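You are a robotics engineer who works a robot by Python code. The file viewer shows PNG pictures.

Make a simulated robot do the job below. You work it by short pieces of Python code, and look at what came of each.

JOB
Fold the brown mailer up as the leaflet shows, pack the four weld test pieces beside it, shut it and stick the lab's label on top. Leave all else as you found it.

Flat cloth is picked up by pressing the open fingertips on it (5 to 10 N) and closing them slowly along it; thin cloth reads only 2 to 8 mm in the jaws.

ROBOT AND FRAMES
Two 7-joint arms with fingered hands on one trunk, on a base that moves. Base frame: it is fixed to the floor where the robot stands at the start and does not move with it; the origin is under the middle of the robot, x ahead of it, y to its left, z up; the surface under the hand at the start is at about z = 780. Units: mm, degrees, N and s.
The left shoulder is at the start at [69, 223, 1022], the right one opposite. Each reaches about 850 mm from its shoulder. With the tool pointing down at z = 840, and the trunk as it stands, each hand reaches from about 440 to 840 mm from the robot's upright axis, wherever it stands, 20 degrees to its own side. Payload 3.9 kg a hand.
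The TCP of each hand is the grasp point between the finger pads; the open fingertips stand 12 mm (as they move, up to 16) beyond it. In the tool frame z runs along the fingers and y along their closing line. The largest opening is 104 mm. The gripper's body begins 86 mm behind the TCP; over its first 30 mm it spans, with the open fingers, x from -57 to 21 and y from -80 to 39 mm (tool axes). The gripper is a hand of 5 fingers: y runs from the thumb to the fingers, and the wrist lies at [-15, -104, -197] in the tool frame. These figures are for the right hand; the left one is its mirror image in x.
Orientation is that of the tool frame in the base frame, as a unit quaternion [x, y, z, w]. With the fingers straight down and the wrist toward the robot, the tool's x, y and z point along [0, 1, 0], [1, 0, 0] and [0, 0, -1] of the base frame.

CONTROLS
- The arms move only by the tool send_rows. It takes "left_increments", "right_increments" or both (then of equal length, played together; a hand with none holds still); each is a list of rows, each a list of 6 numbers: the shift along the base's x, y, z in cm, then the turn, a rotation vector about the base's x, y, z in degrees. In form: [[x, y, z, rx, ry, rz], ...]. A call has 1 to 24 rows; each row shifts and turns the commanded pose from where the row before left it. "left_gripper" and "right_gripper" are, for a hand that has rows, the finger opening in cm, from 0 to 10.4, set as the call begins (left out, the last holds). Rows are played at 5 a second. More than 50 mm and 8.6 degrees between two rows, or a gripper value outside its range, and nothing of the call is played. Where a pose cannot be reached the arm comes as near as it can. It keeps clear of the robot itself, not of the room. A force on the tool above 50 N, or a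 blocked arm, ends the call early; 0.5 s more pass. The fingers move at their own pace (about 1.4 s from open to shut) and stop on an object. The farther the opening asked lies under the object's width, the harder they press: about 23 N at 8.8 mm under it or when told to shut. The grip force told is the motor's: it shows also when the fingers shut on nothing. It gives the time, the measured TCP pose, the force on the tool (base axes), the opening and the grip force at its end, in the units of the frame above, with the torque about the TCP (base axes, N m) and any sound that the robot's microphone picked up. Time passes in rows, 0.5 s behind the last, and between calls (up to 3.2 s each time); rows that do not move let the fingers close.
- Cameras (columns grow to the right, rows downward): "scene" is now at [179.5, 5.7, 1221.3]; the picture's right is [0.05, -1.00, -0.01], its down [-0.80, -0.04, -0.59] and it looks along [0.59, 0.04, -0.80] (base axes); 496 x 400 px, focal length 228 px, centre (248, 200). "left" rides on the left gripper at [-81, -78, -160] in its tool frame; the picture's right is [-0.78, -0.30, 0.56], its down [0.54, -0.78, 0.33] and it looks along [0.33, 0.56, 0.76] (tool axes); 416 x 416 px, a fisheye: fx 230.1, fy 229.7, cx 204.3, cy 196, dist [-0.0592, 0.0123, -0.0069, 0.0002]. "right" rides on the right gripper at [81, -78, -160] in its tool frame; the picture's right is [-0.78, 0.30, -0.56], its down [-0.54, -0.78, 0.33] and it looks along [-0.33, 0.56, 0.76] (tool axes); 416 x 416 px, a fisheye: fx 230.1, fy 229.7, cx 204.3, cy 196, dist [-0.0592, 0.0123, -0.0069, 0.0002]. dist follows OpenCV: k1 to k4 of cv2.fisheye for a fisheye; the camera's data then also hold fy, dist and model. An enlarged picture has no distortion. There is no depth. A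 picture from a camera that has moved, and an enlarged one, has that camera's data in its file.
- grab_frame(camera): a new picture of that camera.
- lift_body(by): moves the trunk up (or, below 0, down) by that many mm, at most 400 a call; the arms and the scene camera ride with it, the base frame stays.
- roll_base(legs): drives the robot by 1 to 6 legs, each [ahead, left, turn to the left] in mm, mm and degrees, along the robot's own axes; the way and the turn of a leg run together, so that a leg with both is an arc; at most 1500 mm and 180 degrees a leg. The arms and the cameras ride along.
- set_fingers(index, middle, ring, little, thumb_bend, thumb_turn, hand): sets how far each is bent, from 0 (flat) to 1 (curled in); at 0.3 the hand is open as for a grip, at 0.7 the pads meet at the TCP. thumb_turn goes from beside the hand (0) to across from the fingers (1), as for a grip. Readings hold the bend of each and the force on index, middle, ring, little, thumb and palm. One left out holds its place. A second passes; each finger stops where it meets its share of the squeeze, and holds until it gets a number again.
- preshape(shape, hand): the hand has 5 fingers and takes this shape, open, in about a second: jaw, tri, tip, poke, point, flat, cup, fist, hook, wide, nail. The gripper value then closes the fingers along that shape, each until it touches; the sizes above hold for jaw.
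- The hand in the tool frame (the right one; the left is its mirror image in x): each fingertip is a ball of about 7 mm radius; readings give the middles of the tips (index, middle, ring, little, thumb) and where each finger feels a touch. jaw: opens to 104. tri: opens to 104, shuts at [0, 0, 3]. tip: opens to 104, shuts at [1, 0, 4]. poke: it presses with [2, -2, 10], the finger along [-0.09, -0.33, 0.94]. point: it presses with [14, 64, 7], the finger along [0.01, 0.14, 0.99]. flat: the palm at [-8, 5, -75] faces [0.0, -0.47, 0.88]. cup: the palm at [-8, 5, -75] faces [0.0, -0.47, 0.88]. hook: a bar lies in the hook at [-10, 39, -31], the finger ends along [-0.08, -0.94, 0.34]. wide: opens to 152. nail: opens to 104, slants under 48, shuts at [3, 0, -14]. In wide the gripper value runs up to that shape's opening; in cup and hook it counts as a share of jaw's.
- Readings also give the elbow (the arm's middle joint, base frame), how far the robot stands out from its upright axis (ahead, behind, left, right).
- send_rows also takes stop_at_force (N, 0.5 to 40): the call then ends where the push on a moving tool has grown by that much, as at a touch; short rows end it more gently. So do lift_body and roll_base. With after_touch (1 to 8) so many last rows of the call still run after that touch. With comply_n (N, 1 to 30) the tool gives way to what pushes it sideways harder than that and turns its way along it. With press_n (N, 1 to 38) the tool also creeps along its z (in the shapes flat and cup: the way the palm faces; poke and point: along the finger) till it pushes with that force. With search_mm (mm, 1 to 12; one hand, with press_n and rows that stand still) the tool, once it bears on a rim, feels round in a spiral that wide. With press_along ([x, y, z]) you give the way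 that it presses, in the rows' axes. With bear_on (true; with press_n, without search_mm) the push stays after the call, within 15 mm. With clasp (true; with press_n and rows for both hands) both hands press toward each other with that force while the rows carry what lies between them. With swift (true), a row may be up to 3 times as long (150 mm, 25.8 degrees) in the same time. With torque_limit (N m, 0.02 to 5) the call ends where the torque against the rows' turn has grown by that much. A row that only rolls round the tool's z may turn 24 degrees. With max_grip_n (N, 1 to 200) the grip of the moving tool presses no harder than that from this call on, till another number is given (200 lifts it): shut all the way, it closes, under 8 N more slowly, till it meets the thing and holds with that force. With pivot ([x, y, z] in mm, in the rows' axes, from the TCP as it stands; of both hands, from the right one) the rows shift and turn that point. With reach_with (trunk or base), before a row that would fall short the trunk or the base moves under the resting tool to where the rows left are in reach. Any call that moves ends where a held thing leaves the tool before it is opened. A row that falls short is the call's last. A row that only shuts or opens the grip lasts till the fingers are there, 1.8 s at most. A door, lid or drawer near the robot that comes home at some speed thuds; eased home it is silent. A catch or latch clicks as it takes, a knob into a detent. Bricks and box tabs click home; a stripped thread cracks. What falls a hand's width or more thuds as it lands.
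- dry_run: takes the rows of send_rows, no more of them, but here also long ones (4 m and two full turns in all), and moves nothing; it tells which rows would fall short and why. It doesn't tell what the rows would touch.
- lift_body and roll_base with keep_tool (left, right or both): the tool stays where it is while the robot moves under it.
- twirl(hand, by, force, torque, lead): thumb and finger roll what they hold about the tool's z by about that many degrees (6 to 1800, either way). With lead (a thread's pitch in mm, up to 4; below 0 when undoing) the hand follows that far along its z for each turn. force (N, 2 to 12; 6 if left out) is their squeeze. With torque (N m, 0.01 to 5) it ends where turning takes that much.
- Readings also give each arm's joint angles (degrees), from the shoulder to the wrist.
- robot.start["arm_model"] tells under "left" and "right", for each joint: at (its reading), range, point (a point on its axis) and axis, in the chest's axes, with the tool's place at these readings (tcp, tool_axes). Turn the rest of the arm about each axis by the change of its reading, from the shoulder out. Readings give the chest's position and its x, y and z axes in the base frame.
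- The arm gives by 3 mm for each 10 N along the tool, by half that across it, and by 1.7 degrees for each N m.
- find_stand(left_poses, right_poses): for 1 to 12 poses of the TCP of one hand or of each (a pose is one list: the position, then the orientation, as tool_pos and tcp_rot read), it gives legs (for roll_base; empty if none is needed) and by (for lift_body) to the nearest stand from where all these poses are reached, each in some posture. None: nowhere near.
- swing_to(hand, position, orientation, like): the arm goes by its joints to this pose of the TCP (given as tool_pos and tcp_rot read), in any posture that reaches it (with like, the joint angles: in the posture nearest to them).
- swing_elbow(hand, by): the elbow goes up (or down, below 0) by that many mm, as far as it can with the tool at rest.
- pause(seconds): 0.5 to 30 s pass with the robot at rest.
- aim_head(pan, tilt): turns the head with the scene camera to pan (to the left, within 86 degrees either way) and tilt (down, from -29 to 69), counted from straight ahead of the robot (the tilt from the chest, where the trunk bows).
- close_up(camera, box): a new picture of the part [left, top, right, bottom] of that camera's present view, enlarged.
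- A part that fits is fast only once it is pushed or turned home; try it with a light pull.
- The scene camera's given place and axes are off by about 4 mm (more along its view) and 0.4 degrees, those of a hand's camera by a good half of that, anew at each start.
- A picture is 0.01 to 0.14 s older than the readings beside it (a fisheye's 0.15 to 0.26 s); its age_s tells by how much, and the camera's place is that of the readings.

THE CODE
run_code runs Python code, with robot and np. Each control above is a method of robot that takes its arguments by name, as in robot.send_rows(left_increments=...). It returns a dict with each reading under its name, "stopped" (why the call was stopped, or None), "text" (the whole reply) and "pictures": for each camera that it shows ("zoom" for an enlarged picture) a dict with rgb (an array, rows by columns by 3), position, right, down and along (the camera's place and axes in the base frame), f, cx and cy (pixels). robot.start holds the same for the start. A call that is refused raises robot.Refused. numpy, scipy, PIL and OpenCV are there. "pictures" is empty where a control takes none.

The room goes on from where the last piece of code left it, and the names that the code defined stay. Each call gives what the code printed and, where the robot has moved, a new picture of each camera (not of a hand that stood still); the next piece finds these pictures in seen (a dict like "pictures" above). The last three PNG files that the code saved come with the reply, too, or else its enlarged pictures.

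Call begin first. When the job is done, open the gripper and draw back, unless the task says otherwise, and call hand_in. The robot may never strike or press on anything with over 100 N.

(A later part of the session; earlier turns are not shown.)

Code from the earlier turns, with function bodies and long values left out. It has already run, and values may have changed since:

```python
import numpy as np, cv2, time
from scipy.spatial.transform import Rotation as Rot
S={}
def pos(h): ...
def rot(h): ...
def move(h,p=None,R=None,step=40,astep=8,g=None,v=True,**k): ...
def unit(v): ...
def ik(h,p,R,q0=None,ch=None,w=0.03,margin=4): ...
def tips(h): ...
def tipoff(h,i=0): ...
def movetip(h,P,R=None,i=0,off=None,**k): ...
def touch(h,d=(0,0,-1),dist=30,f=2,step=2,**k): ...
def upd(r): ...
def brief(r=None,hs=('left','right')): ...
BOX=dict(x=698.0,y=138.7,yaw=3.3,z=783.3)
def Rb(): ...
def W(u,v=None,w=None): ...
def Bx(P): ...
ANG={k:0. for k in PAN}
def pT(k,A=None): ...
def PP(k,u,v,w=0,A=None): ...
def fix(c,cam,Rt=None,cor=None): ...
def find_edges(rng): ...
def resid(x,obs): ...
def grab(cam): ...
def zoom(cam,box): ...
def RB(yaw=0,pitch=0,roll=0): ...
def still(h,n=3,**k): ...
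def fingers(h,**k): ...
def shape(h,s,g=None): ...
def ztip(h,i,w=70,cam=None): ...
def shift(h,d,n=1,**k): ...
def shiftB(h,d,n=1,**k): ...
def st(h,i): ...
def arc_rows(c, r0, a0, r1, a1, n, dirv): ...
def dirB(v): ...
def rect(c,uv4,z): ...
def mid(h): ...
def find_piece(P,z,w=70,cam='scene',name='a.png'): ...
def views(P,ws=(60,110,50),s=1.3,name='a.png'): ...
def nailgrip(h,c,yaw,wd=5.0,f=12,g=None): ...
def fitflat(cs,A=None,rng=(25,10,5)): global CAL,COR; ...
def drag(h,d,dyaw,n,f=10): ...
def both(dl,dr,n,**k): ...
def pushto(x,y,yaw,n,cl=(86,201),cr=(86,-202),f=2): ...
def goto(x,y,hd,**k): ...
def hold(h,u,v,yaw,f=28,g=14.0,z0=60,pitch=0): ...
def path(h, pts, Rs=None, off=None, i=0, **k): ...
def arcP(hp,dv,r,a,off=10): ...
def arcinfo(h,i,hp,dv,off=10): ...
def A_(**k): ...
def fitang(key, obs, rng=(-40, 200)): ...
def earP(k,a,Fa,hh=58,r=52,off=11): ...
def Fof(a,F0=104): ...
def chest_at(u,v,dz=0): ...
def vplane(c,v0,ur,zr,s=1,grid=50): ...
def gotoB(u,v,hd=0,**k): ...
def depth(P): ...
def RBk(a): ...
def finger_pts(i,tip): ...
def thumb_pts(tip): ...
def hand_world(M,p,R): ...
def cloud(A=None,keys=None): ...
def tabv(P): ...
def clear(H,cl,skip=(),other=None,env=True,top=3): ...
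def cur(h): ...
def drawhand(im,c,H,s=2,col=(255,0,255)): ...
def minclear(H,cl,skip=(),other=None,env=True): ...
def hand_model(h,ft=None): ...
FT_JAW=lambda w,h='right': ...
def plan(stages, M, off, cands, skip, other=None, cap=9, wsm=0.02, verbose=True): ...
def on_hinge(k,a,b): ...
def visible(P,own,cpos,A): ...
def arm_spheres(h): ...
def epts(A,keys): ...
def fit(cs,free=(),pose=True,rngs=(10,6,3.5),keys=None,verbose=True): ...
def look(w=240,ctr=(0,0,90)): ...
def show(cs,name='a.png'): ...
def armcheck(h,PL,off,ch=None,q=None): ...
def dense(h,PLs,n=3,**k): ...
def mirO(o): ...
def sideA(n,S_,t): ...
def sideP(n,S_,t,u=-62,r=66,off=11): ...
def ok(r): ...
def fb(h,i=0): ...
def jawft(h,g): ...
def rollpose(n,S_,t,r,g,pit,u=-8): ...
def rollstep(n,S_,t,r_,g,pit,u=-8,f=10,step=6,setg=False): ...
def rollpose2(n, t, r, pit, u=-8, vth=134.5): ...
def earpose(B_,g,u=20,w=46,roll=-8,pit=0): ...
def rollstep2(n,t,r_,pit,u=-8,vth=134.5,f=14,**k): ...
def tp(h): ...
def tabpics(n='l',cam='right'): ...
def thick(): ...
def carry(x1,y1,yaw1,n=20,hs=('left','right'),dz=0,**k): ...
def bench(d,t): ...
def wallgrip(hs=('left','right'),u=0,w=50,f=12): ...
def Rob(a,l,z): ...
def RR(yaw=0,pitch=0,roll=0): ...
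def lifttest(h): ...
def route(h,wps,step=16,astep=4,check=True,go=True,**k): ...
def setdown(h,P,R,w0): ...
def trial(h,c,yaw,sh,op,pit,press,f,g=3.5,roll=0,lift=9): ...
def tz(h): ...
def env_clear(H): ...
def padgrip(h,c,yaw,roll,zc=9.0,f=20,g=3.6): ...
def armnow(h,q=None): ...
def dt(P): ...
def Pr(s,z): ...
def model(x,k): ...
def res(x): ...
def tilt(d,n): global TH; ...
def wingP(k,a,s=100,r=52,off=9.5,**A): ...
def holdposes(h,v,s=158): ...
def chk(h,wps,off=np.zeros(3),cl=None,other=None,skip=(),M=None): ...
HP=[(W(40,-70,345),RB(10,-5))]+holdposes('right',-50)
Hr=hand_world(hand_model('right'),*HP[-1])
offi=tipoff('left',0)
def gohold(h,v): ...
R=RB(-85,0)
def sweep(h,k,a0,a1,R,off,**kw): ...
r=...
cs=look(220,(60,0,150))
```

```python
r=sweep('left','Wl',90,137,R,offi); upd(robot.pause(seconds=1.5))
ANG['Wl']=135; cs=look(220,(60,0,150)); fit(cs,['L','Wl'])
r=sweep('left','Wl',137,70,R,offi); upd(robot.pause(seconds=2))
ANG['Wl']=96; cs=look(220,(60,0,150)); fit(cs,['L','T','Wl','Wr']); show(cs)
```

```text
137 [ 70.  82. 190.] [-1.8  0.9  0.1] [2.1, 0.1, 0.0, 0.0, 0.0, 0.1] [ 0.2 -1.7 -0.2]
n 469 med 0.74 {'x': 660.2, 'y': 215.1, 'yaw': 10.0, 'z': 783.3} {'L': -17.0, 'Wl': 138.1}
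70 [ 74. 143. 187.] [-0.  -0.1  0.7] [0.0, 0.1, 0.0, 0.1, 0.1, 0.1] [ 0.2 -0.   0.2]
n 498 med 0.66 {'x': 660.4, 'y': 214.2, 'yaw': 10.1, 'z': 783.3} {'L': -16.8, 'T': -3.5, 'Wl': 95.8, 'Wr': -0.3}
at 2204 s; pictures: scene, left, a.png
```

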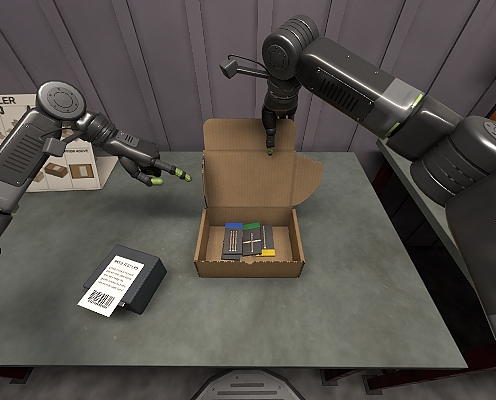

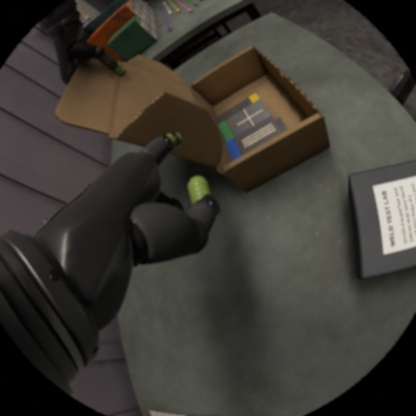

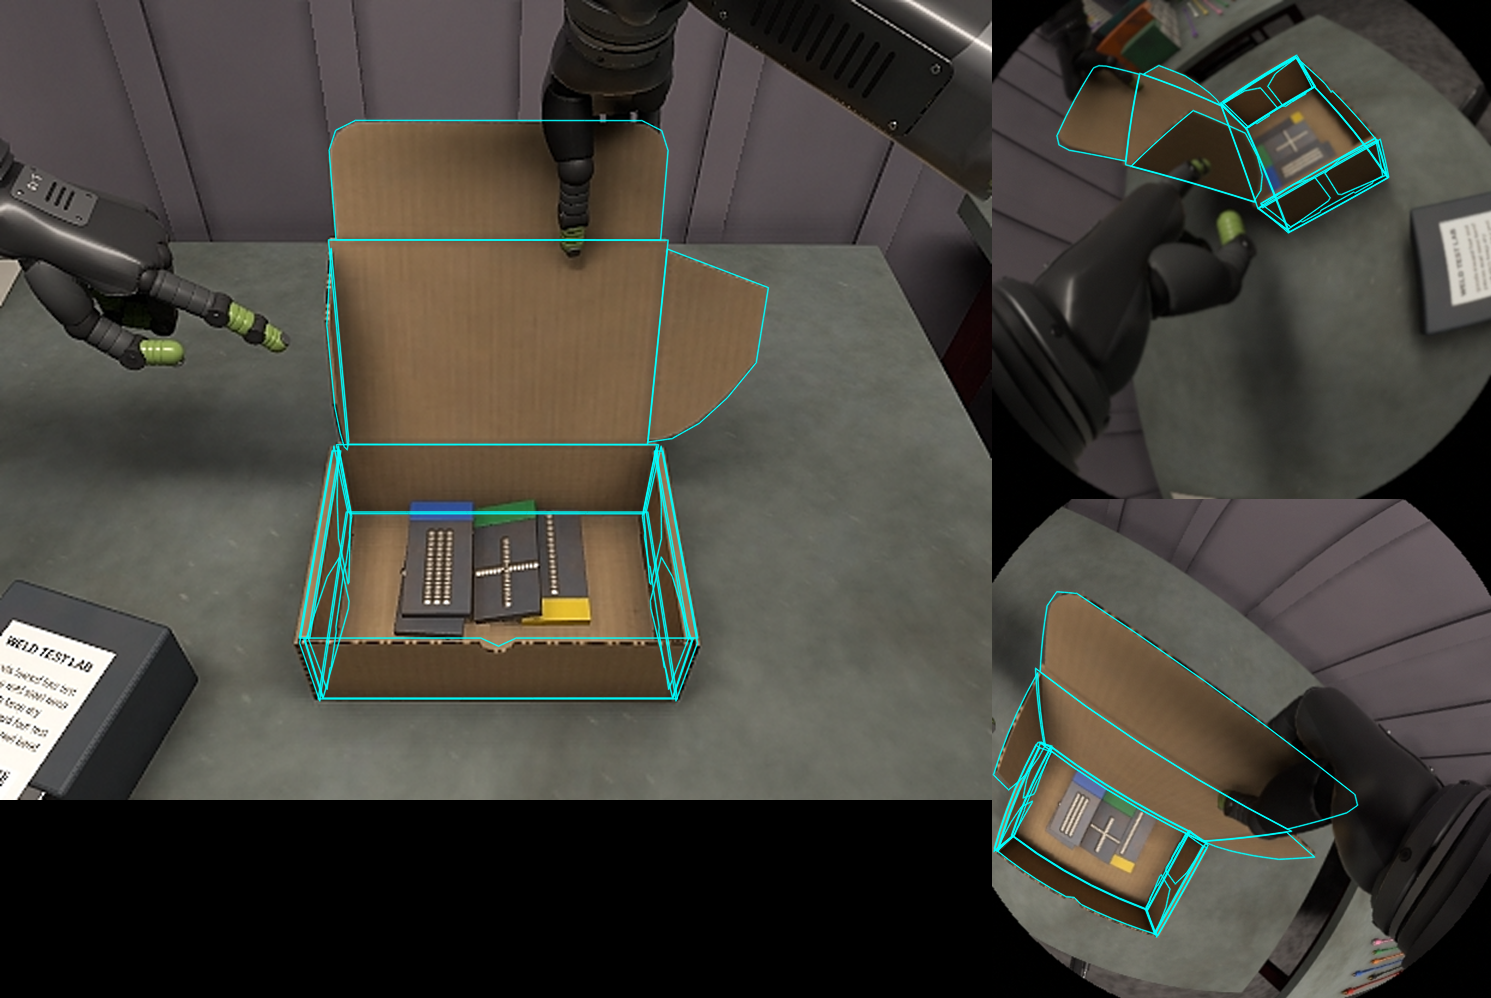

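```python
def unhold(h,v):
    s_=1 if h=='left' else -1; HP=holdposes(h,v)
    r=still(h,5,**{h+'_gripper':4.5},max_grip_n=200); brief(r,())
    ok(move(h,*HP[1],v=False,step=12,stop_at_force=4)); ok(move(h,*HP[0],v=False,step=15)); ok(move(h,W(40,90*s_,345),RB(-15*s_,-5),v=False,step=25,astep=5))
unhold('right',-50)
ok(move('right',W(-30,-290,250),RB(70),v=False,step=25,astep=5)); armnow('right')
shape('right','point'); shape('right','point')
for i in range(3): fingers('right',index=0.0)
ok(movetip('left',W(-20,190,260),RB(-60),off=offi,v=False,step=25,astep=5)); shape('left','jaw',4.5); shape('left','jaw',4.5)
cs=look(220,(60,0,150)); fit(cs,['L','T','Wl','Wr'])
chk('left',[(W(40,70,345),RB(-10,-5))]+holdposes('left',50),other=cur('right'))
R=RB(85,0); offr=tipoff('right',0); print(offr)
chk('right',[(W(60,-260,200),R),(W(150,-225,165),R),(wingP('Wr',-22),R)],offr,other=cur('left'))
for P in (W(60,-260,200),W(150,-225,165)):
    q,e=ik('right',P-R.apply(offr),R); armnow('right',q)
c=grab('scene'); 
```

```text
right [ 80.  71. -51. 105. 113. -85. -34.] [ 463. -355. 1100.] {'table': 274, 'neigh': 169, 'disp': 526}
n 461 med 0.36 {'x': 658.0, 'y': 214.9, 'yaw': 9.9, 'z': 783.3} {'L': -17.9, 'T': 3.6, 'Wl': 96.2, 'Wr': 0.1}
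[ 40.  70. 345.] [('t3-disp', 176.4), ('i3-table', 251.4), ('i3-o_i3', 259.6)] [  97.   22.  -53.   97.   66. -111.   53.] 0.0
[164.  50. 326.] [('i3-T', 13.1), ('m3-T', 13.4), ('r3-T', 18.1)] [ 105.    2.  -60.   44.   61. -102.   35.] 0.0
[152.  50. 266.] [('t3-T', 18.2), ('t2-T', 19.0), ('i3-T', 20.3)] [  96.    8.  -61.   58.   60. -101.   42.] 0.0
[138.  50. 229.] [('palm-T', 7.6), ('t1-T', 13.9), ('l1-T', 16.9)] [  91.   11.  -62.   67.   59. -100.   46.] 0.0
[ 11.5  95.9 -23.6]
[  60. -260.  200.] [('m2-neigh', 163.7), ('r2-neigh', 187.0), ('i3-table', 195.8)] [ 78.  57. -55.  70. 110. -95. -70.] 0.0
[ 150. -225.  165.] [('i3-table', 160.8), ('r2-neigh', 163.2), ('i3-disp', 481.9)] [ 85.  37. -60.  39. 103. -94. -82.] 0.0
[ 144. -157.  164.] [('i1-Wr', 8.2), ('i2-Wr', 9.2), ('i3-Wr', 15.4)] [ 82.  37. -60.  52. 103. -89. -70.] 0.0
right [ 78.  57. -55.  70. 110. -95. -70.] [ 522. -303. 1079.] {'table': 248, 'neigh': 148, 'disp': 527}
right [ 85.  37. -61.  39. 104. -94. -82.] [ 588. -206. 1087.] {'table': 251, 'neigh': 170, 'disp': 527}
at 2231 s; pictures: scene, right, left, 2689_zoom.png
```

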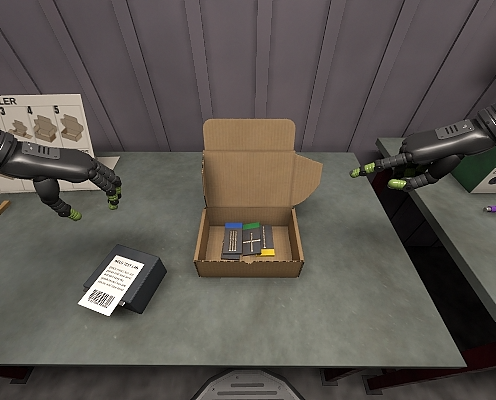

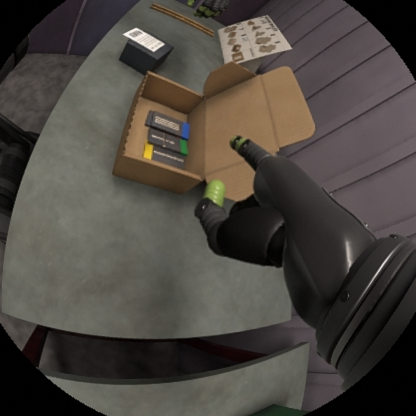

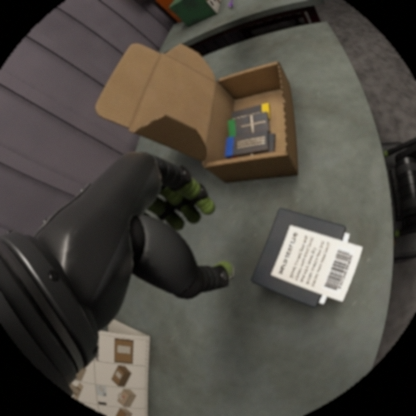

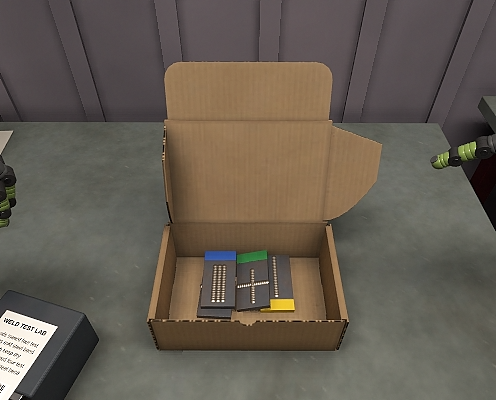

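```python
def gohold(h,v):
    s_=1 if h=='left' else -1
    HP=[(W(60,80*s_,345),RB(-22*s_,-5))]+holdposes(h,v)
    ok(move(h,*HP[0],g=4.5,v=False,step=25,astep=5)); ok(move(h,*HP[1],v=False,step=20,astep=4))
    ok(move(h,*HP[2],v=False,step=15,stop_at_force=3)); ok(move(h,*HP[3],v=False,step=10,stop_at_force=3))
    r=still(h,7,**{h+'_gripper':0.},max_grip_n=12); brief(r,()); print(S[h+'_force'],S[h+'_finger forces'],S[h+'_finger_gap'],tp(h))
gohold('left',50)
ok(movetip('right',W(60,-260,200),R,off=offr,v=False,step=25)); ok(movetip('right',W(150,-225,165),R,off=offr,v=False,step=20)); ok(movetip('right',wingP('Wr',-22),R,off=offr,v=False,step=12,stop_at_force=3))
cs=look(220,(60,0,150)); fit(cs,['L','T','Wl','Wr'])
for a0,a1 in ((-22,20),(20,55),(55,90)):
    r=sweep('right','Wr',a0,a1,R,offr)
    assert not r.get('stopped')
ANG['Wr']=87; cs=look(220,(60,0,150)); fit(cs,['L','T','Wl','Wr'])
r=sweep('right','Wr',90,137,R,offr); upd(robot.pause(seconds=1.5))
ANG['Wr']=136; cs=look(220,(60,0,150)); fit(cs,['L','Wr'])
r=sweep('right','Wr',137,70,R,offr); upd(robot.pause(seconds=2))
ANG['Wr']=96; cs=look(220,(60,0,150)); fit(cs,['L','T','Wl','Wr']); show(cs)
```

```text
[0.3, 0.5, -0.4] [5.5, 1.9, 2.0, 2.5, 11.9, 0.2] 0.1 [[136.1, 45.1, 225.6], [135.9, 62.6, 225.2], [136.8, 77.8, 228.3], [141.2, 94.6, 240.6], [133.6, 50.9, 227.5]]
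n 507 med 0.49 {'x': 659.2, 'y': 215.4, 'yaw': 9.6, 'z': 783.3} {'L': -16.3, 'T': -1.7, 'Wl': 96.2, 'Wr': -0.7}
20 [ 103. -168.  176.] [ 1.5 -0.6 -1.2] [2.2, 0.0, 0.1, 0.1, 0.1, 0.1] [-0.9  2.2  1.2]
55 [  87. -152.  185.] [ 0.6 -1.5 -0.7] [1.8, 0.1, 0.0, 0.1, 0.1, 0.0] [-1.4  1.1  0.3]
90 [  59. -120.  195.] [-0.7 -2.4 -0.4] [1.9, 0.0, 0.1, 0.1, 0.0, 0.0] [ 0.1  2.2 -0.7]
n 480 med 0.49 {'x': 658.9, 'y': 215.1, 'yaw': 9.6, 'z': 783.3} {'L': -16.2, 'T': -1.5, 'Wl': 96.0, 'Wr': 94.9}
137 [ 70. -78. 191.] [-2.2 -1.1 -0.6] [2.4, 0.0, 0.0, 0.0, 0.0, 0.0] [1.7 1.6 0. ]
n 476 med 0.49 {'x': 659.1, 'y': 214.8, 'yaw': 9.7, 'z': 783.3} {'L': -16.2, 'Wr': 140.5}
70 [  75. -137.  193.] [-0.3 -0.6 -0.2] [0.1, 0.0, 0.1, 0.1, 0.0, 0.0] [0.2 1.5 0.8]
n 482 med 0.4 {'x': 659.5, 'y': 215.1, 'yaw': 9.6, 'z': 783.3} {'L': -16.5, 'T': 0.2, 'Wl': 95.7, 'Wr': 97.1}
at 2268 s; pictures: scene, right, left, a.png
```

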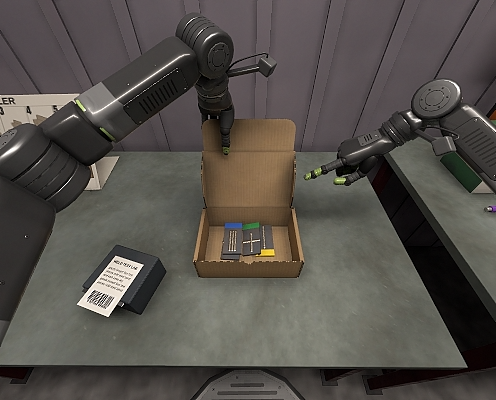

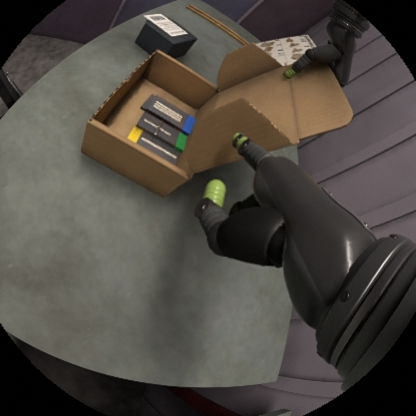

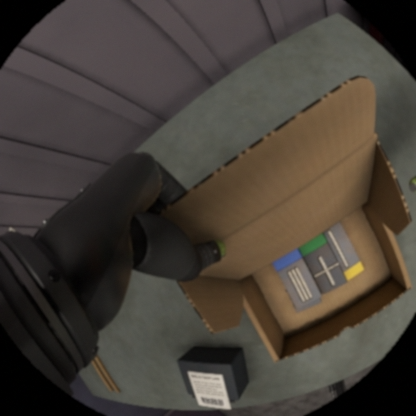

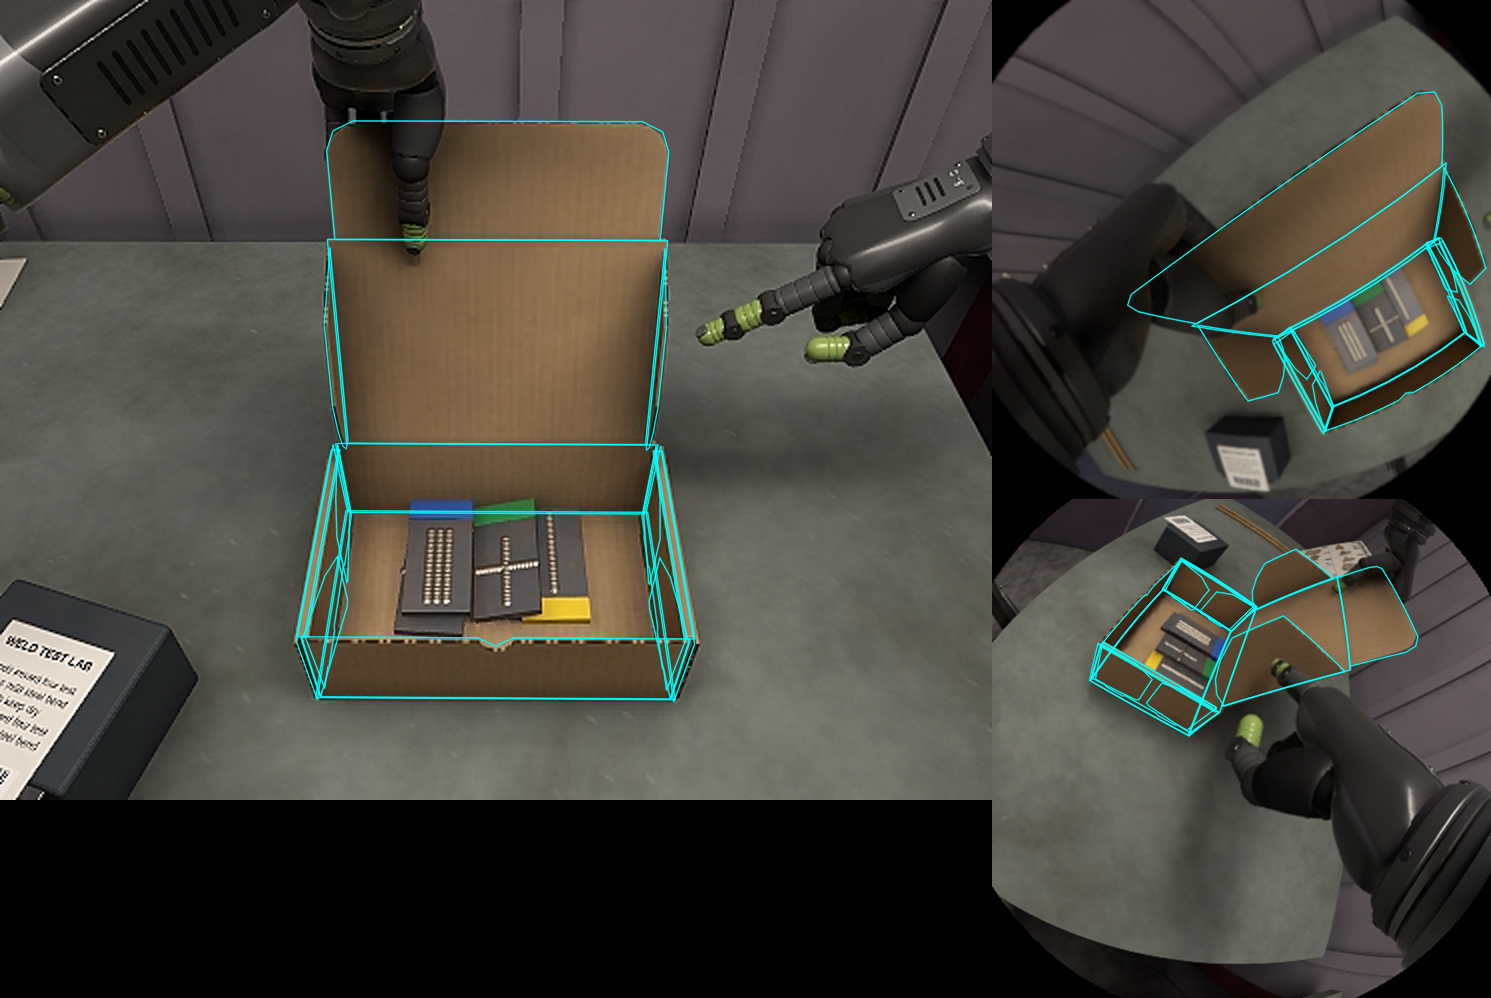

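```python
ok(movetip('right',W(60,-220,210),R,off=offr,v=False,step=20))
unhold('left',50)
ok(move('left',W(-90,170,270),RB(-45,5),v=False,step=25,astep=5))
shape('left','point'); shape('left','point')
for i in range(3): fingers('left',index=0.0)
offi=tipoff('left',0)
cs=look(240,(60,0,150)); fit(cs,['L','T','Wl','Wr'])
def tuckP(a,v=-70,r=52,off=9.5,**A): return PP('T',316.4+r,v,-off-1,A_(T=a,**A))
Ml=hand_model('left'); Mr=hand_model('right'); res_=[]
for yaw in (-45,-35,-25,-15):
  for pit in (10,18,26):
    for s_ in (115,125):
        Rl=RB(yaw,pit); P=PP('L',161.2+s_,0,8); H=hand_world(Ml,P-Rl.apply(offi),Rl); q,e=ik('left',P-Rl.apply(offi),Rl)
        print(yaw,pit,s_,clear(H,cloud(A_(T=118)),(3,)),q.round(),e)
```

```text
n 453 med 0.41 {'x': 658.8, 'y': 214.7, 'yaw': 9.8, 'z': 783.3} {'L': -17.4, 'T': 3.4, 'Wl': 95.8, 'Wr': 98.1}
-45 10 115 [('m1-T', -8.4), ('r1-T', -8.1), ('i1-T', -7.9)] [ 69.  40. -59. 110.  62. -64.  18.] 0.0
-45 10 125 [('r1-T', -7.6), ('m1-T', -7.5), ('i2-T', -7.1)] [ 70.  40. -59. 110.  63. -64.  17.] 0.0
-45 18 115 [('palm-T', -8.7), ('m1-T', -8.4), ('i1-T', -8.1)] [ 62.  42. -57. 113.  56. -54.  17.] 0.0
-45 18 125 [('r1-T', -8.7), ('i2-T', -8.7), ('l1-T', -7.8)] [ 63.  42. -56. 112.  57. -55.  17.] 0.0
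-45 26 115 [('palm-Wl', -12.7), ('palm-T', -11.9), ('l2-Wl', -7.4)] [ 54.  43. -53. 114.  50. -44.  16.] 0.0
-45 26 125 [('palm-Wl', -11.5), ('palm-T', -11.1), ('m1-T', -8.3)] [ 55.  43. -53. 113.  51. -45.  16.] 0.0
-35 10 115 [('l1-T', -9.4), ('r1-T', -8.7), ('l3-Wl', -7.7)] [ 68.  38. -60. 116.  50. -70.  34.] 0.0
-35 10 125 [('m1-T', -9.3), ('l1-T', -8.6), ('r1-T', -7.9)] [ 70.  38. -60. 115.  52. -71.  34.] 0.0
-35 18 115 [('l1-T', -8.1), ('l2-Wl', -8.1), ('i1-T', -7.8)] [ 60.  40. -57. 119.  41. -63.  35.] 0.0
-35 18 125 [('m1-T', -8.4), ('l2-Wl', -7.6), ('l1-T', -7.3)] [ 62.  39. -57. 118.  42. -63.  34.] 0.0
-35 26 115 [('palm-Wl', -14.5), ('palm-T', -12.3), ('m1-T', -7.0)] [ 50.  39. -53. 120.  31. -55.  34.] 0.0
-35 26 125 [('palm-Wl', -11.2), ('palm-T', -9.4), ('r1-T', -7.8)] [ 52.  39. -53. 120.  33. -55.  34.] 0.0
-25 10 115 [('r1-T', -8.8), ('i1-T', -7.6), ('l1-T', -7.4)] [ 69.  34. -62. 120.  41. -80.  49.] 0.0
-25 10 125 [('r1-T', -8.9), ('m1-T', -8.1), ('i2-T', -7.4)] [ 70.  34. -62. 119.  42. -80.  48.] 0.0
-25 18 115 [('r1-T', -9.2), ('i1-T', -8.4), ('l1-T', -7.3)] [ 60.  35. -60. 122.  29. -74.  49.] 0.0
-25 18 125 [('r1-T', -8.4), ('l1-T', -7.8), ('m1-T', -7.6)] [ 62.  35. -60. 122.  31. -74.  48.] 0.0
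-25 26 115 [('palm-T', -9.0), ('i1-T', -7.3), ('r1-T', -3.9)] [ 51.  35. -57. 124.  17. -67.  48.] 0.0
-25 26 125 [('l1-T', -9.1), ('r1-T', -8.0), ('palm-T', -7.2)] [ 53.  35. -57. 123.  19. -67.  48.] 0.0
-15 10 115 [('i2-T', -7.0), ('i1-T', -6.9), ('r1-T', -0.3)] [ 70.  29. -66. 121.  34. -90.  61.] 0.0
-15 10 125 [('i2-T', -7.6), ('m1-T', -2.2), ('r1-T', -1.2)] [ 72.  29. -65. 120.  35. -90.  61.] 0.0
-15 18 115 [('i1-T', -9.2), ('i2-T', -6.4), ('r1-T', 1.2)] [ 63.  30. -65. 124.  21. -86.  61.] 0.0
-15 18 125 [('i2-T', -7.1), ('i1-T', -1.6), ('r1-T', -1.0)] [ 65.  30. -65. 123.  22. -86.  61.] 0.0
-15 26 115 [('i1-T', -7.4), ('i2-T', -3.7), ('palm-T', 4.9)] [ 55.  30. -64. 125.   7. -80.  60.] 0.0
-15 26 125 [('i2-T', -6.4), ('i1-T', -5.4), ('r1-T', 0.5)] [ 57.  30. -64. 124.   9. -80.  60.] 0.0
at 2284 s; pictures: scene, right, left, 2738_zoom.png
```

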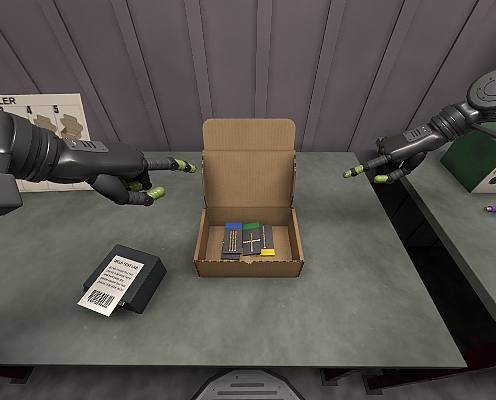

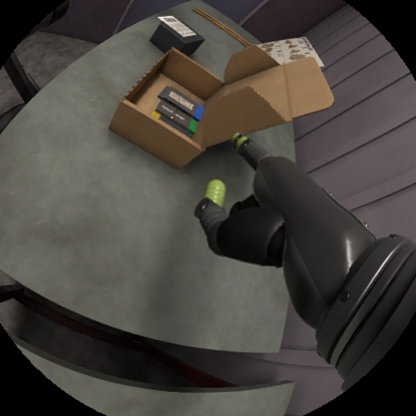

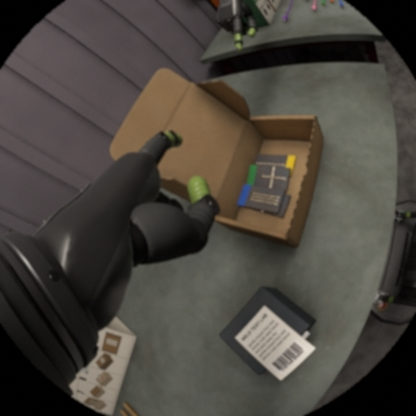

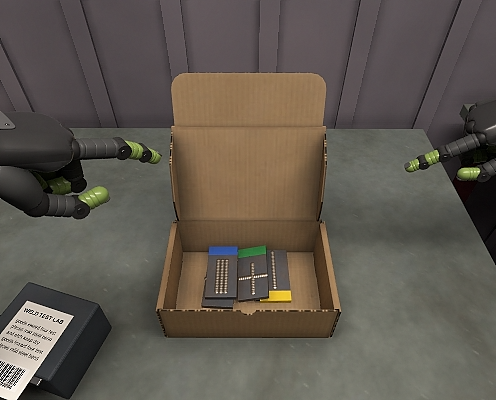

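```python
cl110=cloud(A_(T=112)); out=[]
for yaw in (-35,-28,-20):
  for pit in (10,16,22):
    for roll in (0,-15,15):
      for s_ in (85,95,105):
        Rl=RB(yaw,pit,roll); P=PP('L',161.2+s_,-10,8); H=hand_world(Ml,P-Rl.apply(offi),Rl); out.append((s_,round(float(minclear(H,cl110,(3,))),1),yaw,pit,roll))
for s_ in (85,95,105):
    for o in sorted([o for o in out if o[0]==s_],reverse=True)[:3]:
        Rl=RB(*o[2:]); P=PP('L',161.2+s_,-10,8); print(o,ik('left',P-Rl.apply(offi),Rl))
Rl=RB(-20,22,0); P=PP('L',161.2+95,-10,8); Hl=hand_world(Ml,P-Rl.apply(offi),Rl)
for o in ((85,0,0),(80,-12,0)):
    R=RB(*o); ths=[-22,10,40,70,95,112]; print(o)
    chk('right',[(tuckP(a),R) for a in ths],offr,[cloud(A_(T=max(a,2))) for a in ths],Hl)
```

```text
(85, 13.1, -20, 22, 15) (array([ 60.9,  29.9, -72. , 123.9,   8.3, -84.3,  51.5]), 0.0)
(85, 12.1, -20, 22, 0) (array([ 53.2,  31.4, -63.3, 124. ,  12.4, -75.6,  55.8]), 0.0)
(85, 11.3, -20, 16, 0) (array([ 59.5,  31.1, -64.6, 123.2,  22.1, -80.4,  56.2]), 0.0)
(95, 12.1, -20, 22, 0) (array([ 54.9,  31.2, -63. , 123.9,  14. , -76.3,  55.7]), 0.0)
(95, 10.9, -20, 22, -15) (array([ 46.7,  31.3, -54.3, 123.3,  18.5, -67.6,  58.9]), 0.0)
(95, 9.9, -20, 16, -15) (array([ 53.3,  32.6, -56.1, 122.4,  28.7, -71.3,  58.9]), 0.0)
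(105, 7.7, -20, 22, -15) (array([ 48.5,  31.3, -54.3, 123.2,  20. , -68.4,  59. ]), 0.0)
(105, 4.5, -20, 22, 0) (array([ 56.5,  31.1, -62.8, 123.7,  15.7, -76.9,  55.6]), 0.0)
(105, 2.0, -20, 22, 15) (array([ 63.9,  29.6, -71.1, 123.6,  11.7, -85.2,  50.9]), 0.0)
(85, 0, 0)
[177. -70. 259.] [('i1-T', 9.3), ('i2-T', 10.3), ('i3-T', 16.7)] [ 95.  22. -60.  39. 101. -93. -64.] 0.0
[154. -70. 276.] [('i2-T', -3.1), ('i3-T', -1.2), ('i1-T', 3.2)] [ 94.  26. -60.  50. 102. -94. -57.] 0.0
[126. -70. 279.] [('i3-T', 1.6), ('i2-T', 6.6), ('i1-T', 14.4)] [ 92.  32. -59.  62. 103. -93. -51.] 0.0
[102. -70. 267.] [('i3-T', 2.8), ('i2-T', 13.4), ('t3-T', 18.1)] [ 88.  36. -58.  72. 104. -91. -47.] 0.0
[ 88. -70. 249.] [('i3-T', 3.3), ('i2-T', 16.4), ('t3-T', 19.5)] [ 86.  39. -58.  77. 104. -88. -45.] 0.0
[ 83. -70. 234.] [('i3-T', 3.4), ('i2-T', 16.8), ('t3-T', 20.7)] [ 84.  40. -58.  79. 104. -87. -45.] 0.0
(80, -12, 0)
[177. -70. 259.] [('i1-T', 8.5), ('i2-T', 9.7), ('t3-T', 15.4)] [ 99.  20. -65.  42.  94. -96. -54.] 0.0
[154. -70. 276.] [('i2-T', -2.8), ('i3-T', -1.0), ('i1-T', 6.3)] [ 99.  24. -64.  52.  96. -98. -48.] 0.0
[126. -70. 279.] [('i3-T', 1.8), ('i2-T', 7.0), ('i1-T', 16.8)] [ 98.  29. -63.  63.  97. -98. -42.] 0.0
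[102. -70. 267.] [('i3-T', 2.5), ('i2-T', 13.9), ('t3-T', 21.2)] [ 95.  33. -63.  73.  98. -97. -37.] 0.0
[ 88. -70. 249.] [('i3-T', 2.8), ('i2-T', 16.7), ('t3-T', 24.8)] [ 92.  36. -63.  79.  98. -95. -35.] 0.0
[ 83. -70. 234.] [('i3-T', 2.8), ('i2-T', 17.1), ('i3-o_i1', 64.9)] [ 90.  37. -63.  81.  97. -93. -34.] 0.0
at 2284 s; pictures: none, as the robot has not moved
```

```python
Rl=RB(-20,22,-8); LP=[(W(-10,20,225),RB(-25,15,-4)),(PP('L',161.2+97,-10,45),Rl),(PP('L',161.2+97,-10,13),Rl)]
chk('left',LP,offi,other=cur('right'))
for P,R_ in LP: q,e=ik('left',P-R_.apply(offi),R_); armnow('left',q)
for P,R_ in LP: ok(movetip('left',P,R_,off=offi,v=False,step=18,astep=4))
armnow('left')
nrm=unit(PP('L',200,0,-10)-PP('L',200,0,0)); r=touch('left',d=nrm,dist=12,f=1.2,step=1); print(Bx(tips('left')[0]).round(1),Bx(PP('L',161.2+97,-10,7)).round(1),S['left_finger forces'])
R=RB(85,0,0); RP=[(W(110,-180,262),R),(W(178,-150,260),R),(tuckP(-22),R)]
chk('right',RP,offr,other=cur('left'))
for P,R_ in RP: ok(movetip('right',P,R_,off=offr,v=False,step=18,astep=4))
cs=look(240,(60,0,170)); fit(cs,['L','T','Wl','Wr']); show(cs)
```

```text
[-10.  20. 225.] [('l1-disp', 165.1), ('r1-disp', 190.8), ('t2-table', 202.6)] [ 62.  37. -54. 140.  41. -90.  57.] 30.9
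[ 73. -10. 187.] [('m2-table', 155.3), ('l2-disp', 155.6), ('t2-table', 167.2)] [ 52.  33. -61. 131.  16. -77.  62.] 0.0
[103. -10. 177.] [('i3-L', 6.1), ('i2-L', 16.4), ('palm-Wl', 17.0)] [ 53.  32. -60. 125.  17. -72.  60.] 0.0
left [ 62.  37. -54. 140.  41. -90.  57.] [405. 588. 986.] {'table': 150, 'neigh': 628, 'disp': 82}
left [ 51.  32. -60. 131.  16. -78.  61.] [390. 560. 933.] {'table': 97, 'neigh': 573, 'disp': 32}
left [ 51.  32. -58. 125.  16. -73.  58.] [392. 556. 931.] {'table': 95, 'neigh': 569, 'disp': 29}
  | left hand out of reach, approached as far as the arm can: row 5 (row 5: joint 4 at its end (1 is at the shoulder); short by 7.0 mm and 1.0 degrees)
left pos [556.  308.5 999.8] tip [ 633.2  262.2 1043. ] F [0.0, 0.6, -1.0] gap 50.3 ff [0.1, 0.1, 0.0, 0.0, 0.1, 0.1] J [74, 55, -53, 144, 63, -78, 50] touch None
right pos [774.2 -85.7 970.1] tip [754.   11.6 996.2] F [0.4, -0.3, 0.2] gap 53.6 ff [0.1, 0.0, 0.0, 0.0, 0.0, 0.0] J [78, 55, -53, 76, 109, -93, -63] touch None
Traceback (most recent call last):
  File "code266", line 5, in <module>
    for P,R_ in LP: ok(movetip('left',P,R_,off=offi,v=False,step=18,astep=4))
                    ~~^^^^^^^^^^^^^^^^^^^^^^^^^^^^^^^^^^^^^^^^^^^^^^^^^^^^^^^
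  File "code94", line 5, in ok
    brief(r); raise RuntimeError(r.get('stopped') or bad[0])
              ^^^^^^^^^^^^^^^^^^^^^^^^^^^^^^^^^^^^^^^^^^^^^^
RuntimeError: left hand out of reach, approached as far as the arm can: row 5 (row 5: joint 4 at its end (1 is at the shoulder); short by 7.0 mm and 1.0 degrees)
at 2286 s; pictures: scene, left
```

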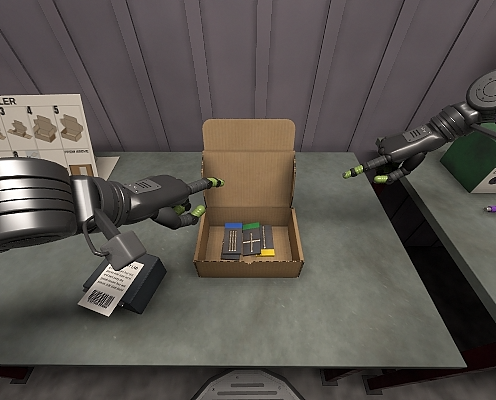

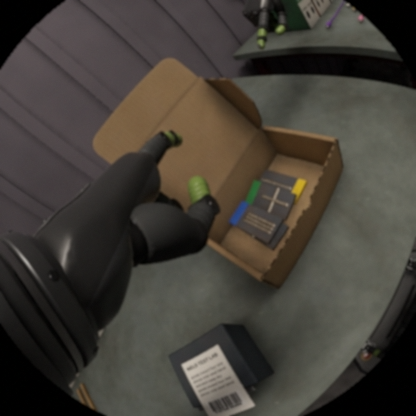

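```python
LP=[(W(35,10,225),RB(-25,15,-4))]+LP[1:]
chk('left',LP,offi,other=cur('right'))
for P,R_ in LP: ok(movetip('left',P,R_,off=offi,v=False,step=14,astep=4)); armnow('left')
nrm=unit(PP('L',200,0,-10)-PP('L',200,0,0)); r=touch('left',d=nrm,dist=12,f=1.2,step=1); print(Bx(tips('left')[0]).round(1),Bx(PP('L',161.2+97,-10,7)).round(1),S['left_finger forces'])
R=RB(85,0,0); RP=[(W(110,-180,262),R),(W(178,-150,260),R),(tuckP(-22),R)]
chk('right',RP,offr,other=cur('left'))
for P,R_ in RP: ok(movetip('right',P,R_,off=offr,v=False,step=18,astep=4))
cs=look(240,(60,0,170)); fit(cs,['L','T','Wl','Wr']); show(cs)
```

```text
[ 35.  10. 225.] [('l2-disp', 171.4), ('l1-disp', 180.8), ('t2-table', 202.6)] [ 68.  41. -62. 138.  39. -82.  61.] 0.0
[ 73. -10. 187.] [('m2-table', 155.3), ('l2-disp', 160.2), ('t2-table', 167.2)] [ 58.  35. -67. 130.  17. -75.  68.] 0.0
[103. -10. 177.] [('i3-L', 6.1), ('i2-L', 16.4), ('palm-Wl', 17.0)] [ 59.  35. -67. 124.  18. -70.  66.] 0.0
left [ 68.  40. -62. 138.  38. -83.  62.] [ 405.  601. 1015.] {'table': 179, 'neigh': 622, 'disp': 114}
left [ 58.  35. -68. 131.  16. -76.  68.] [401. 575. 965.] {'table': 129, 'neigh': 572, 'disp': 61}
left [ 59.  35. -68. 125.  17. -70.  67.] [403. 574. 966.] {'table': 130, 'neigh': 568, 'disp': 61}
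[112.4  -9.1 166.1] [108.3 -10.  174.5] [0.6, 0.0, 0.0, 0.0, 0.0, 0.0]
[ 110. -180.  262.] [('i3-o_i2', 180.3), ('i3-o_i3', 190.0), ('r2-neigh', 214.3)] [ 88.  42. -56.  61. 105. -98. -62.] 0.0
[ 178. -150.  260.] [('i3-o_i3', 166.9), ('i3-o_i2', 174.7), ('t3-table', 257.1)] [ 97.  24. -60.  28. 100. -99. -76.] 0.1
[177. -70. 259.] [('i1-T', 11.1), ('i2-T', 12.1), ('i3-T', 18.1)] [ 95.  21. -60.  38. 100. -94. -65.] 0.0
n 431 med 0.38 {'x': 658.4, 'y': 214.2, 'yaw': 10.0, 'z': 783.3} {'L': -20.4, 'T': 5.4, 'Wl': 95.8, 'Wr': 99.3}
at 2298 s; pictures: scene, right, left, a.png
```

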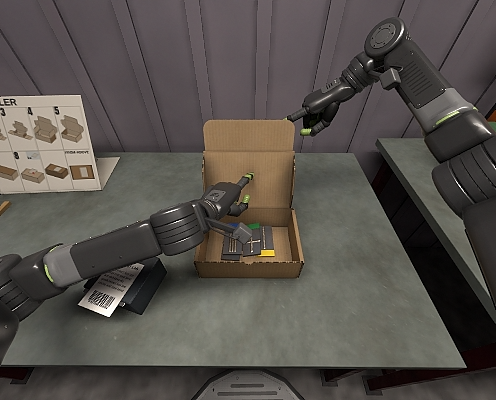

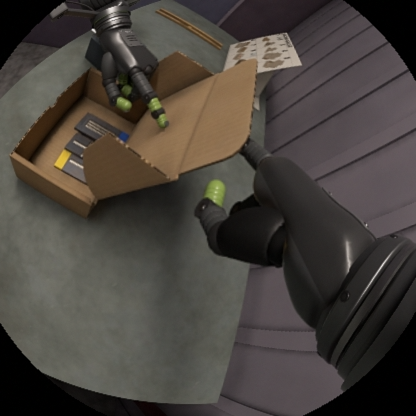

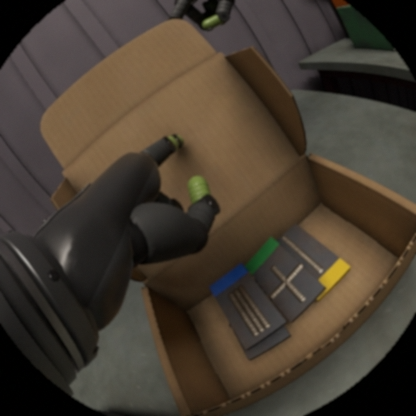

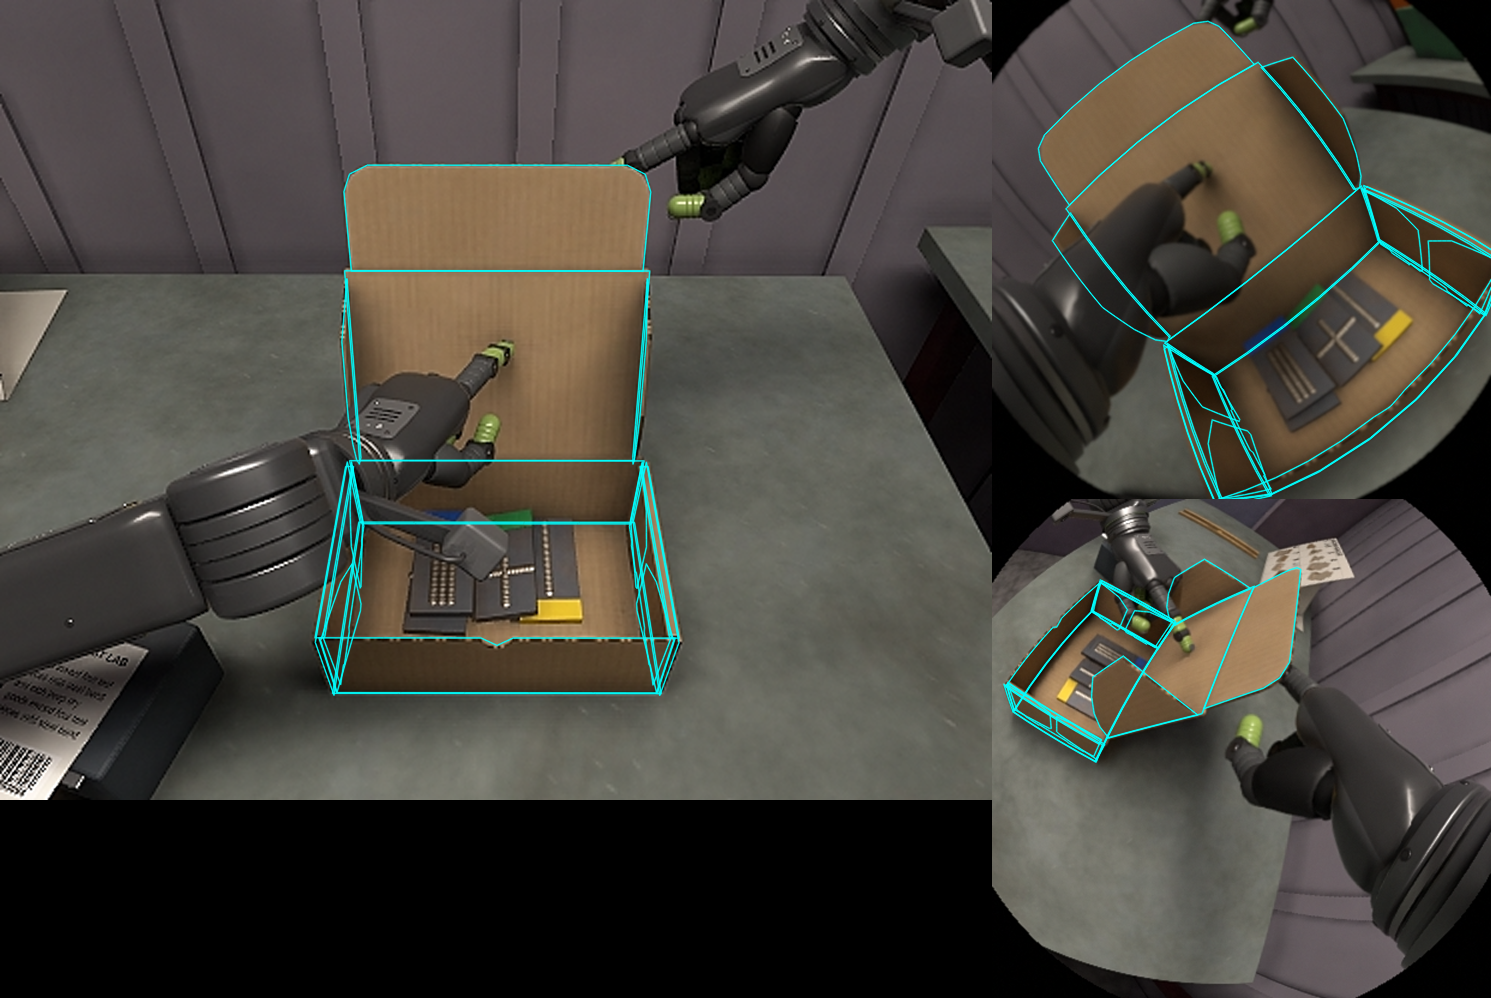

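```python
def tsweep(a0,a1,h='right',**kw):
    n=max(2,int(abs(a1-a0)/6)); pts=[tuckP(a,**kw) for a in np.linspace(a0,a1,n+1)[1:]]
    r=path(h,pts,[R]*n,off=offr,stop_at_force=10); o='left'
    print(a1,Bx(tips(h)[0]).round(),Rb().inv().apply(S[h+'_force']).round(1),S[h+'_finger forces'],Rb().inv().apply(S[o+'_force']).round(1),S[o+'_finger forces'],Bx(tips(o)[0]).round()); brief(r,()); return r
r=tsweep(-22,25,L=-18); r=tsweep(25,60,L=-17)
ANG['T']=55; ANG['L']=-17; cs=look(240,(60,0,170)); fit(cs,['L','T']); show(cs)
```

```text
25 [145. -69. 282.] [ 3.  -0.8  1.4] [3.9, 0.1, 0.0, 0.0, 0.0, 0.0] [-6.1  0.4  3.9] [6.9, 0.1, 0.0, 0.0, 0.0, 0.1] [111.  -8. 175.]
60 [108. -69. 280.] [ 3.5 -1.8  4.2] [4.4, 0.0, 0.0, 0.1, 0.1, 0.1] [-4.  -0.2  0.5] [4.7, 0.0, 0.0, 0.0, 0.1, 0.1] [114. -11. 178.]
n 334 med 1.0 {'x': 669.4, 'y': 219.8, 'yaw': 7.2, 'z': 783.3} {'L': -10.2, 'T': 40.1}
at 2303 s; pictures: scene, right, left, a.png
```

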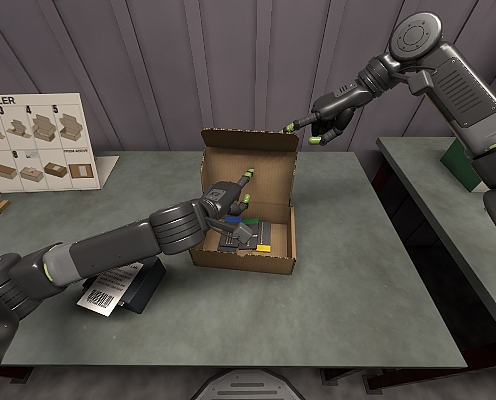

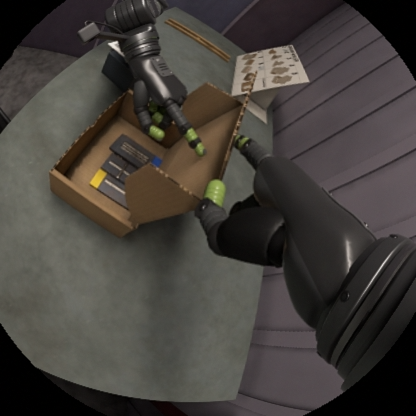

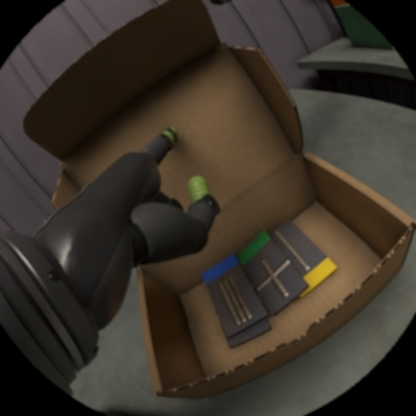

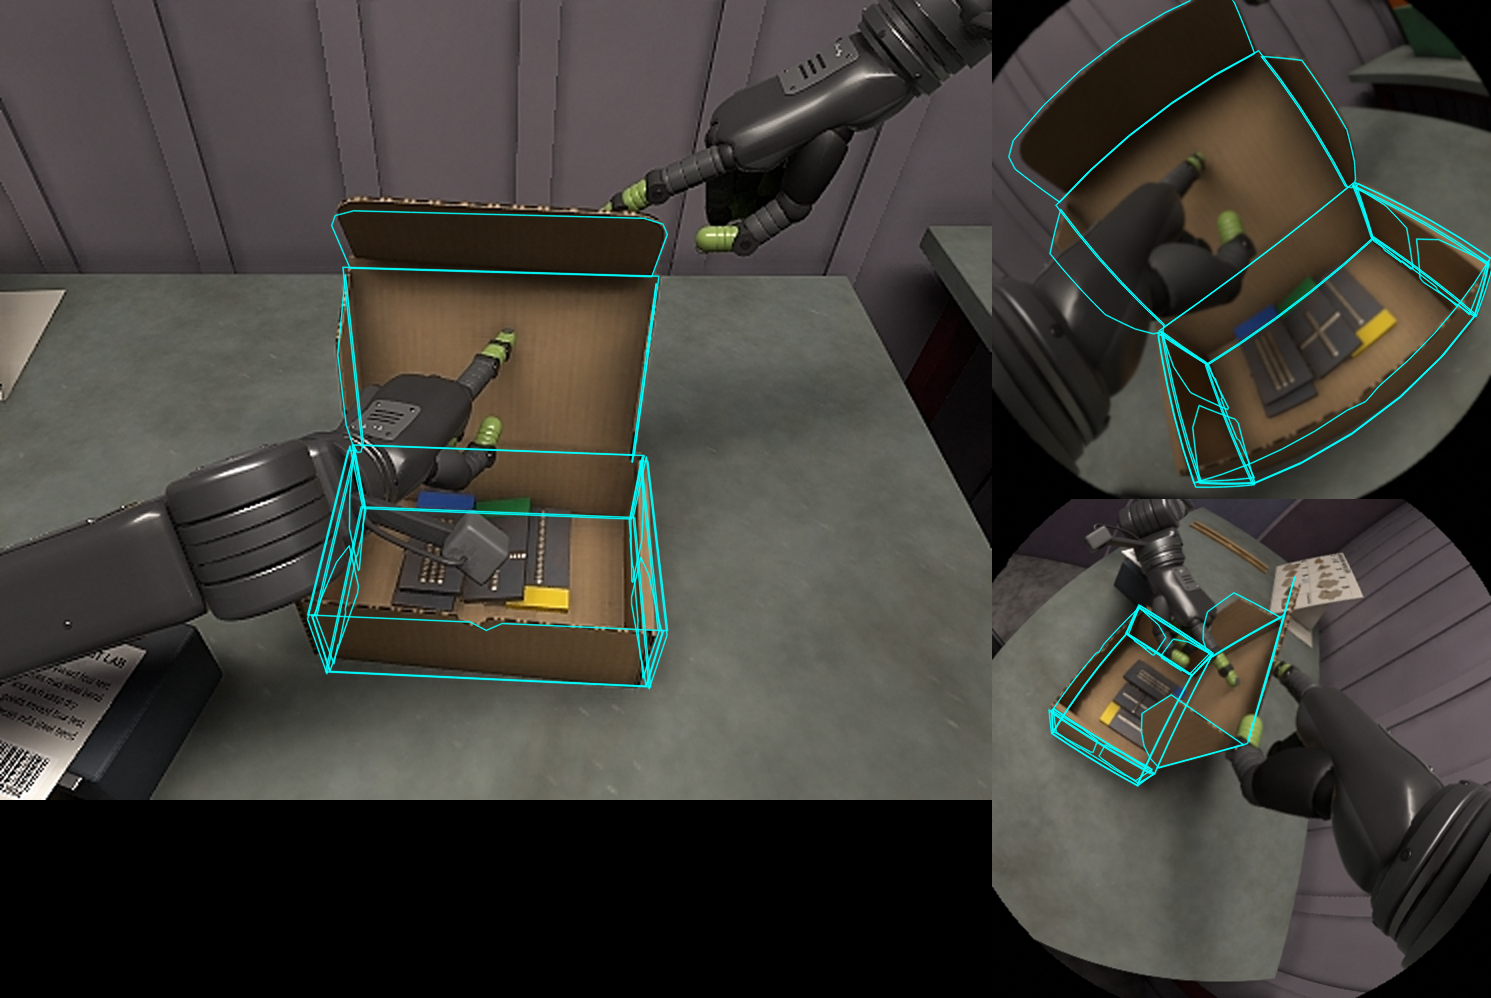

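```python
BOX.update(x=672,y=225,yaw=4); ANG['T']=38; fit(cs,['L','T'],rngs=(14,10,7,5,3.5)); fit(cs,['L','T','Wl','Wr'],rngs=(5,3.5)); show(cs)
print(Bx(tips('right')[0]).round(),Bx(tuckP(ANG['T'])).round(),Bx(tips('left')[0]).round())
Rt,tt=pT('T'); print((Rt.T@(Bx(tips('right')[0])-tt)).round(1)); Rt,tt=pT('L'); print((Rt.T@(Bx(tips('left')[0])-tt)).round(1))
```

```text
n 428 med 0.65 {'x': 674.0, 'y': 224.2, 'yaw': 3.9, 'z': 783.3} {'L': -11.2, 'T': 41.7}
n 431 med 0.5 {'x': 674.0, 'y': 224.6, 'yaw': 3.9, 'z': 783.3} {'L': -11.3, 'T': 42.0, 'Wl': 94.7, 'Wr': 97.9}
[ 98. -66. 280.] [103. -70. 282.] [ 98.  -8. 178.]
[369.3 -66.4  -5.2]
[259.6  -7.9   7.6]
at 2303 s; pictures: a.png
```

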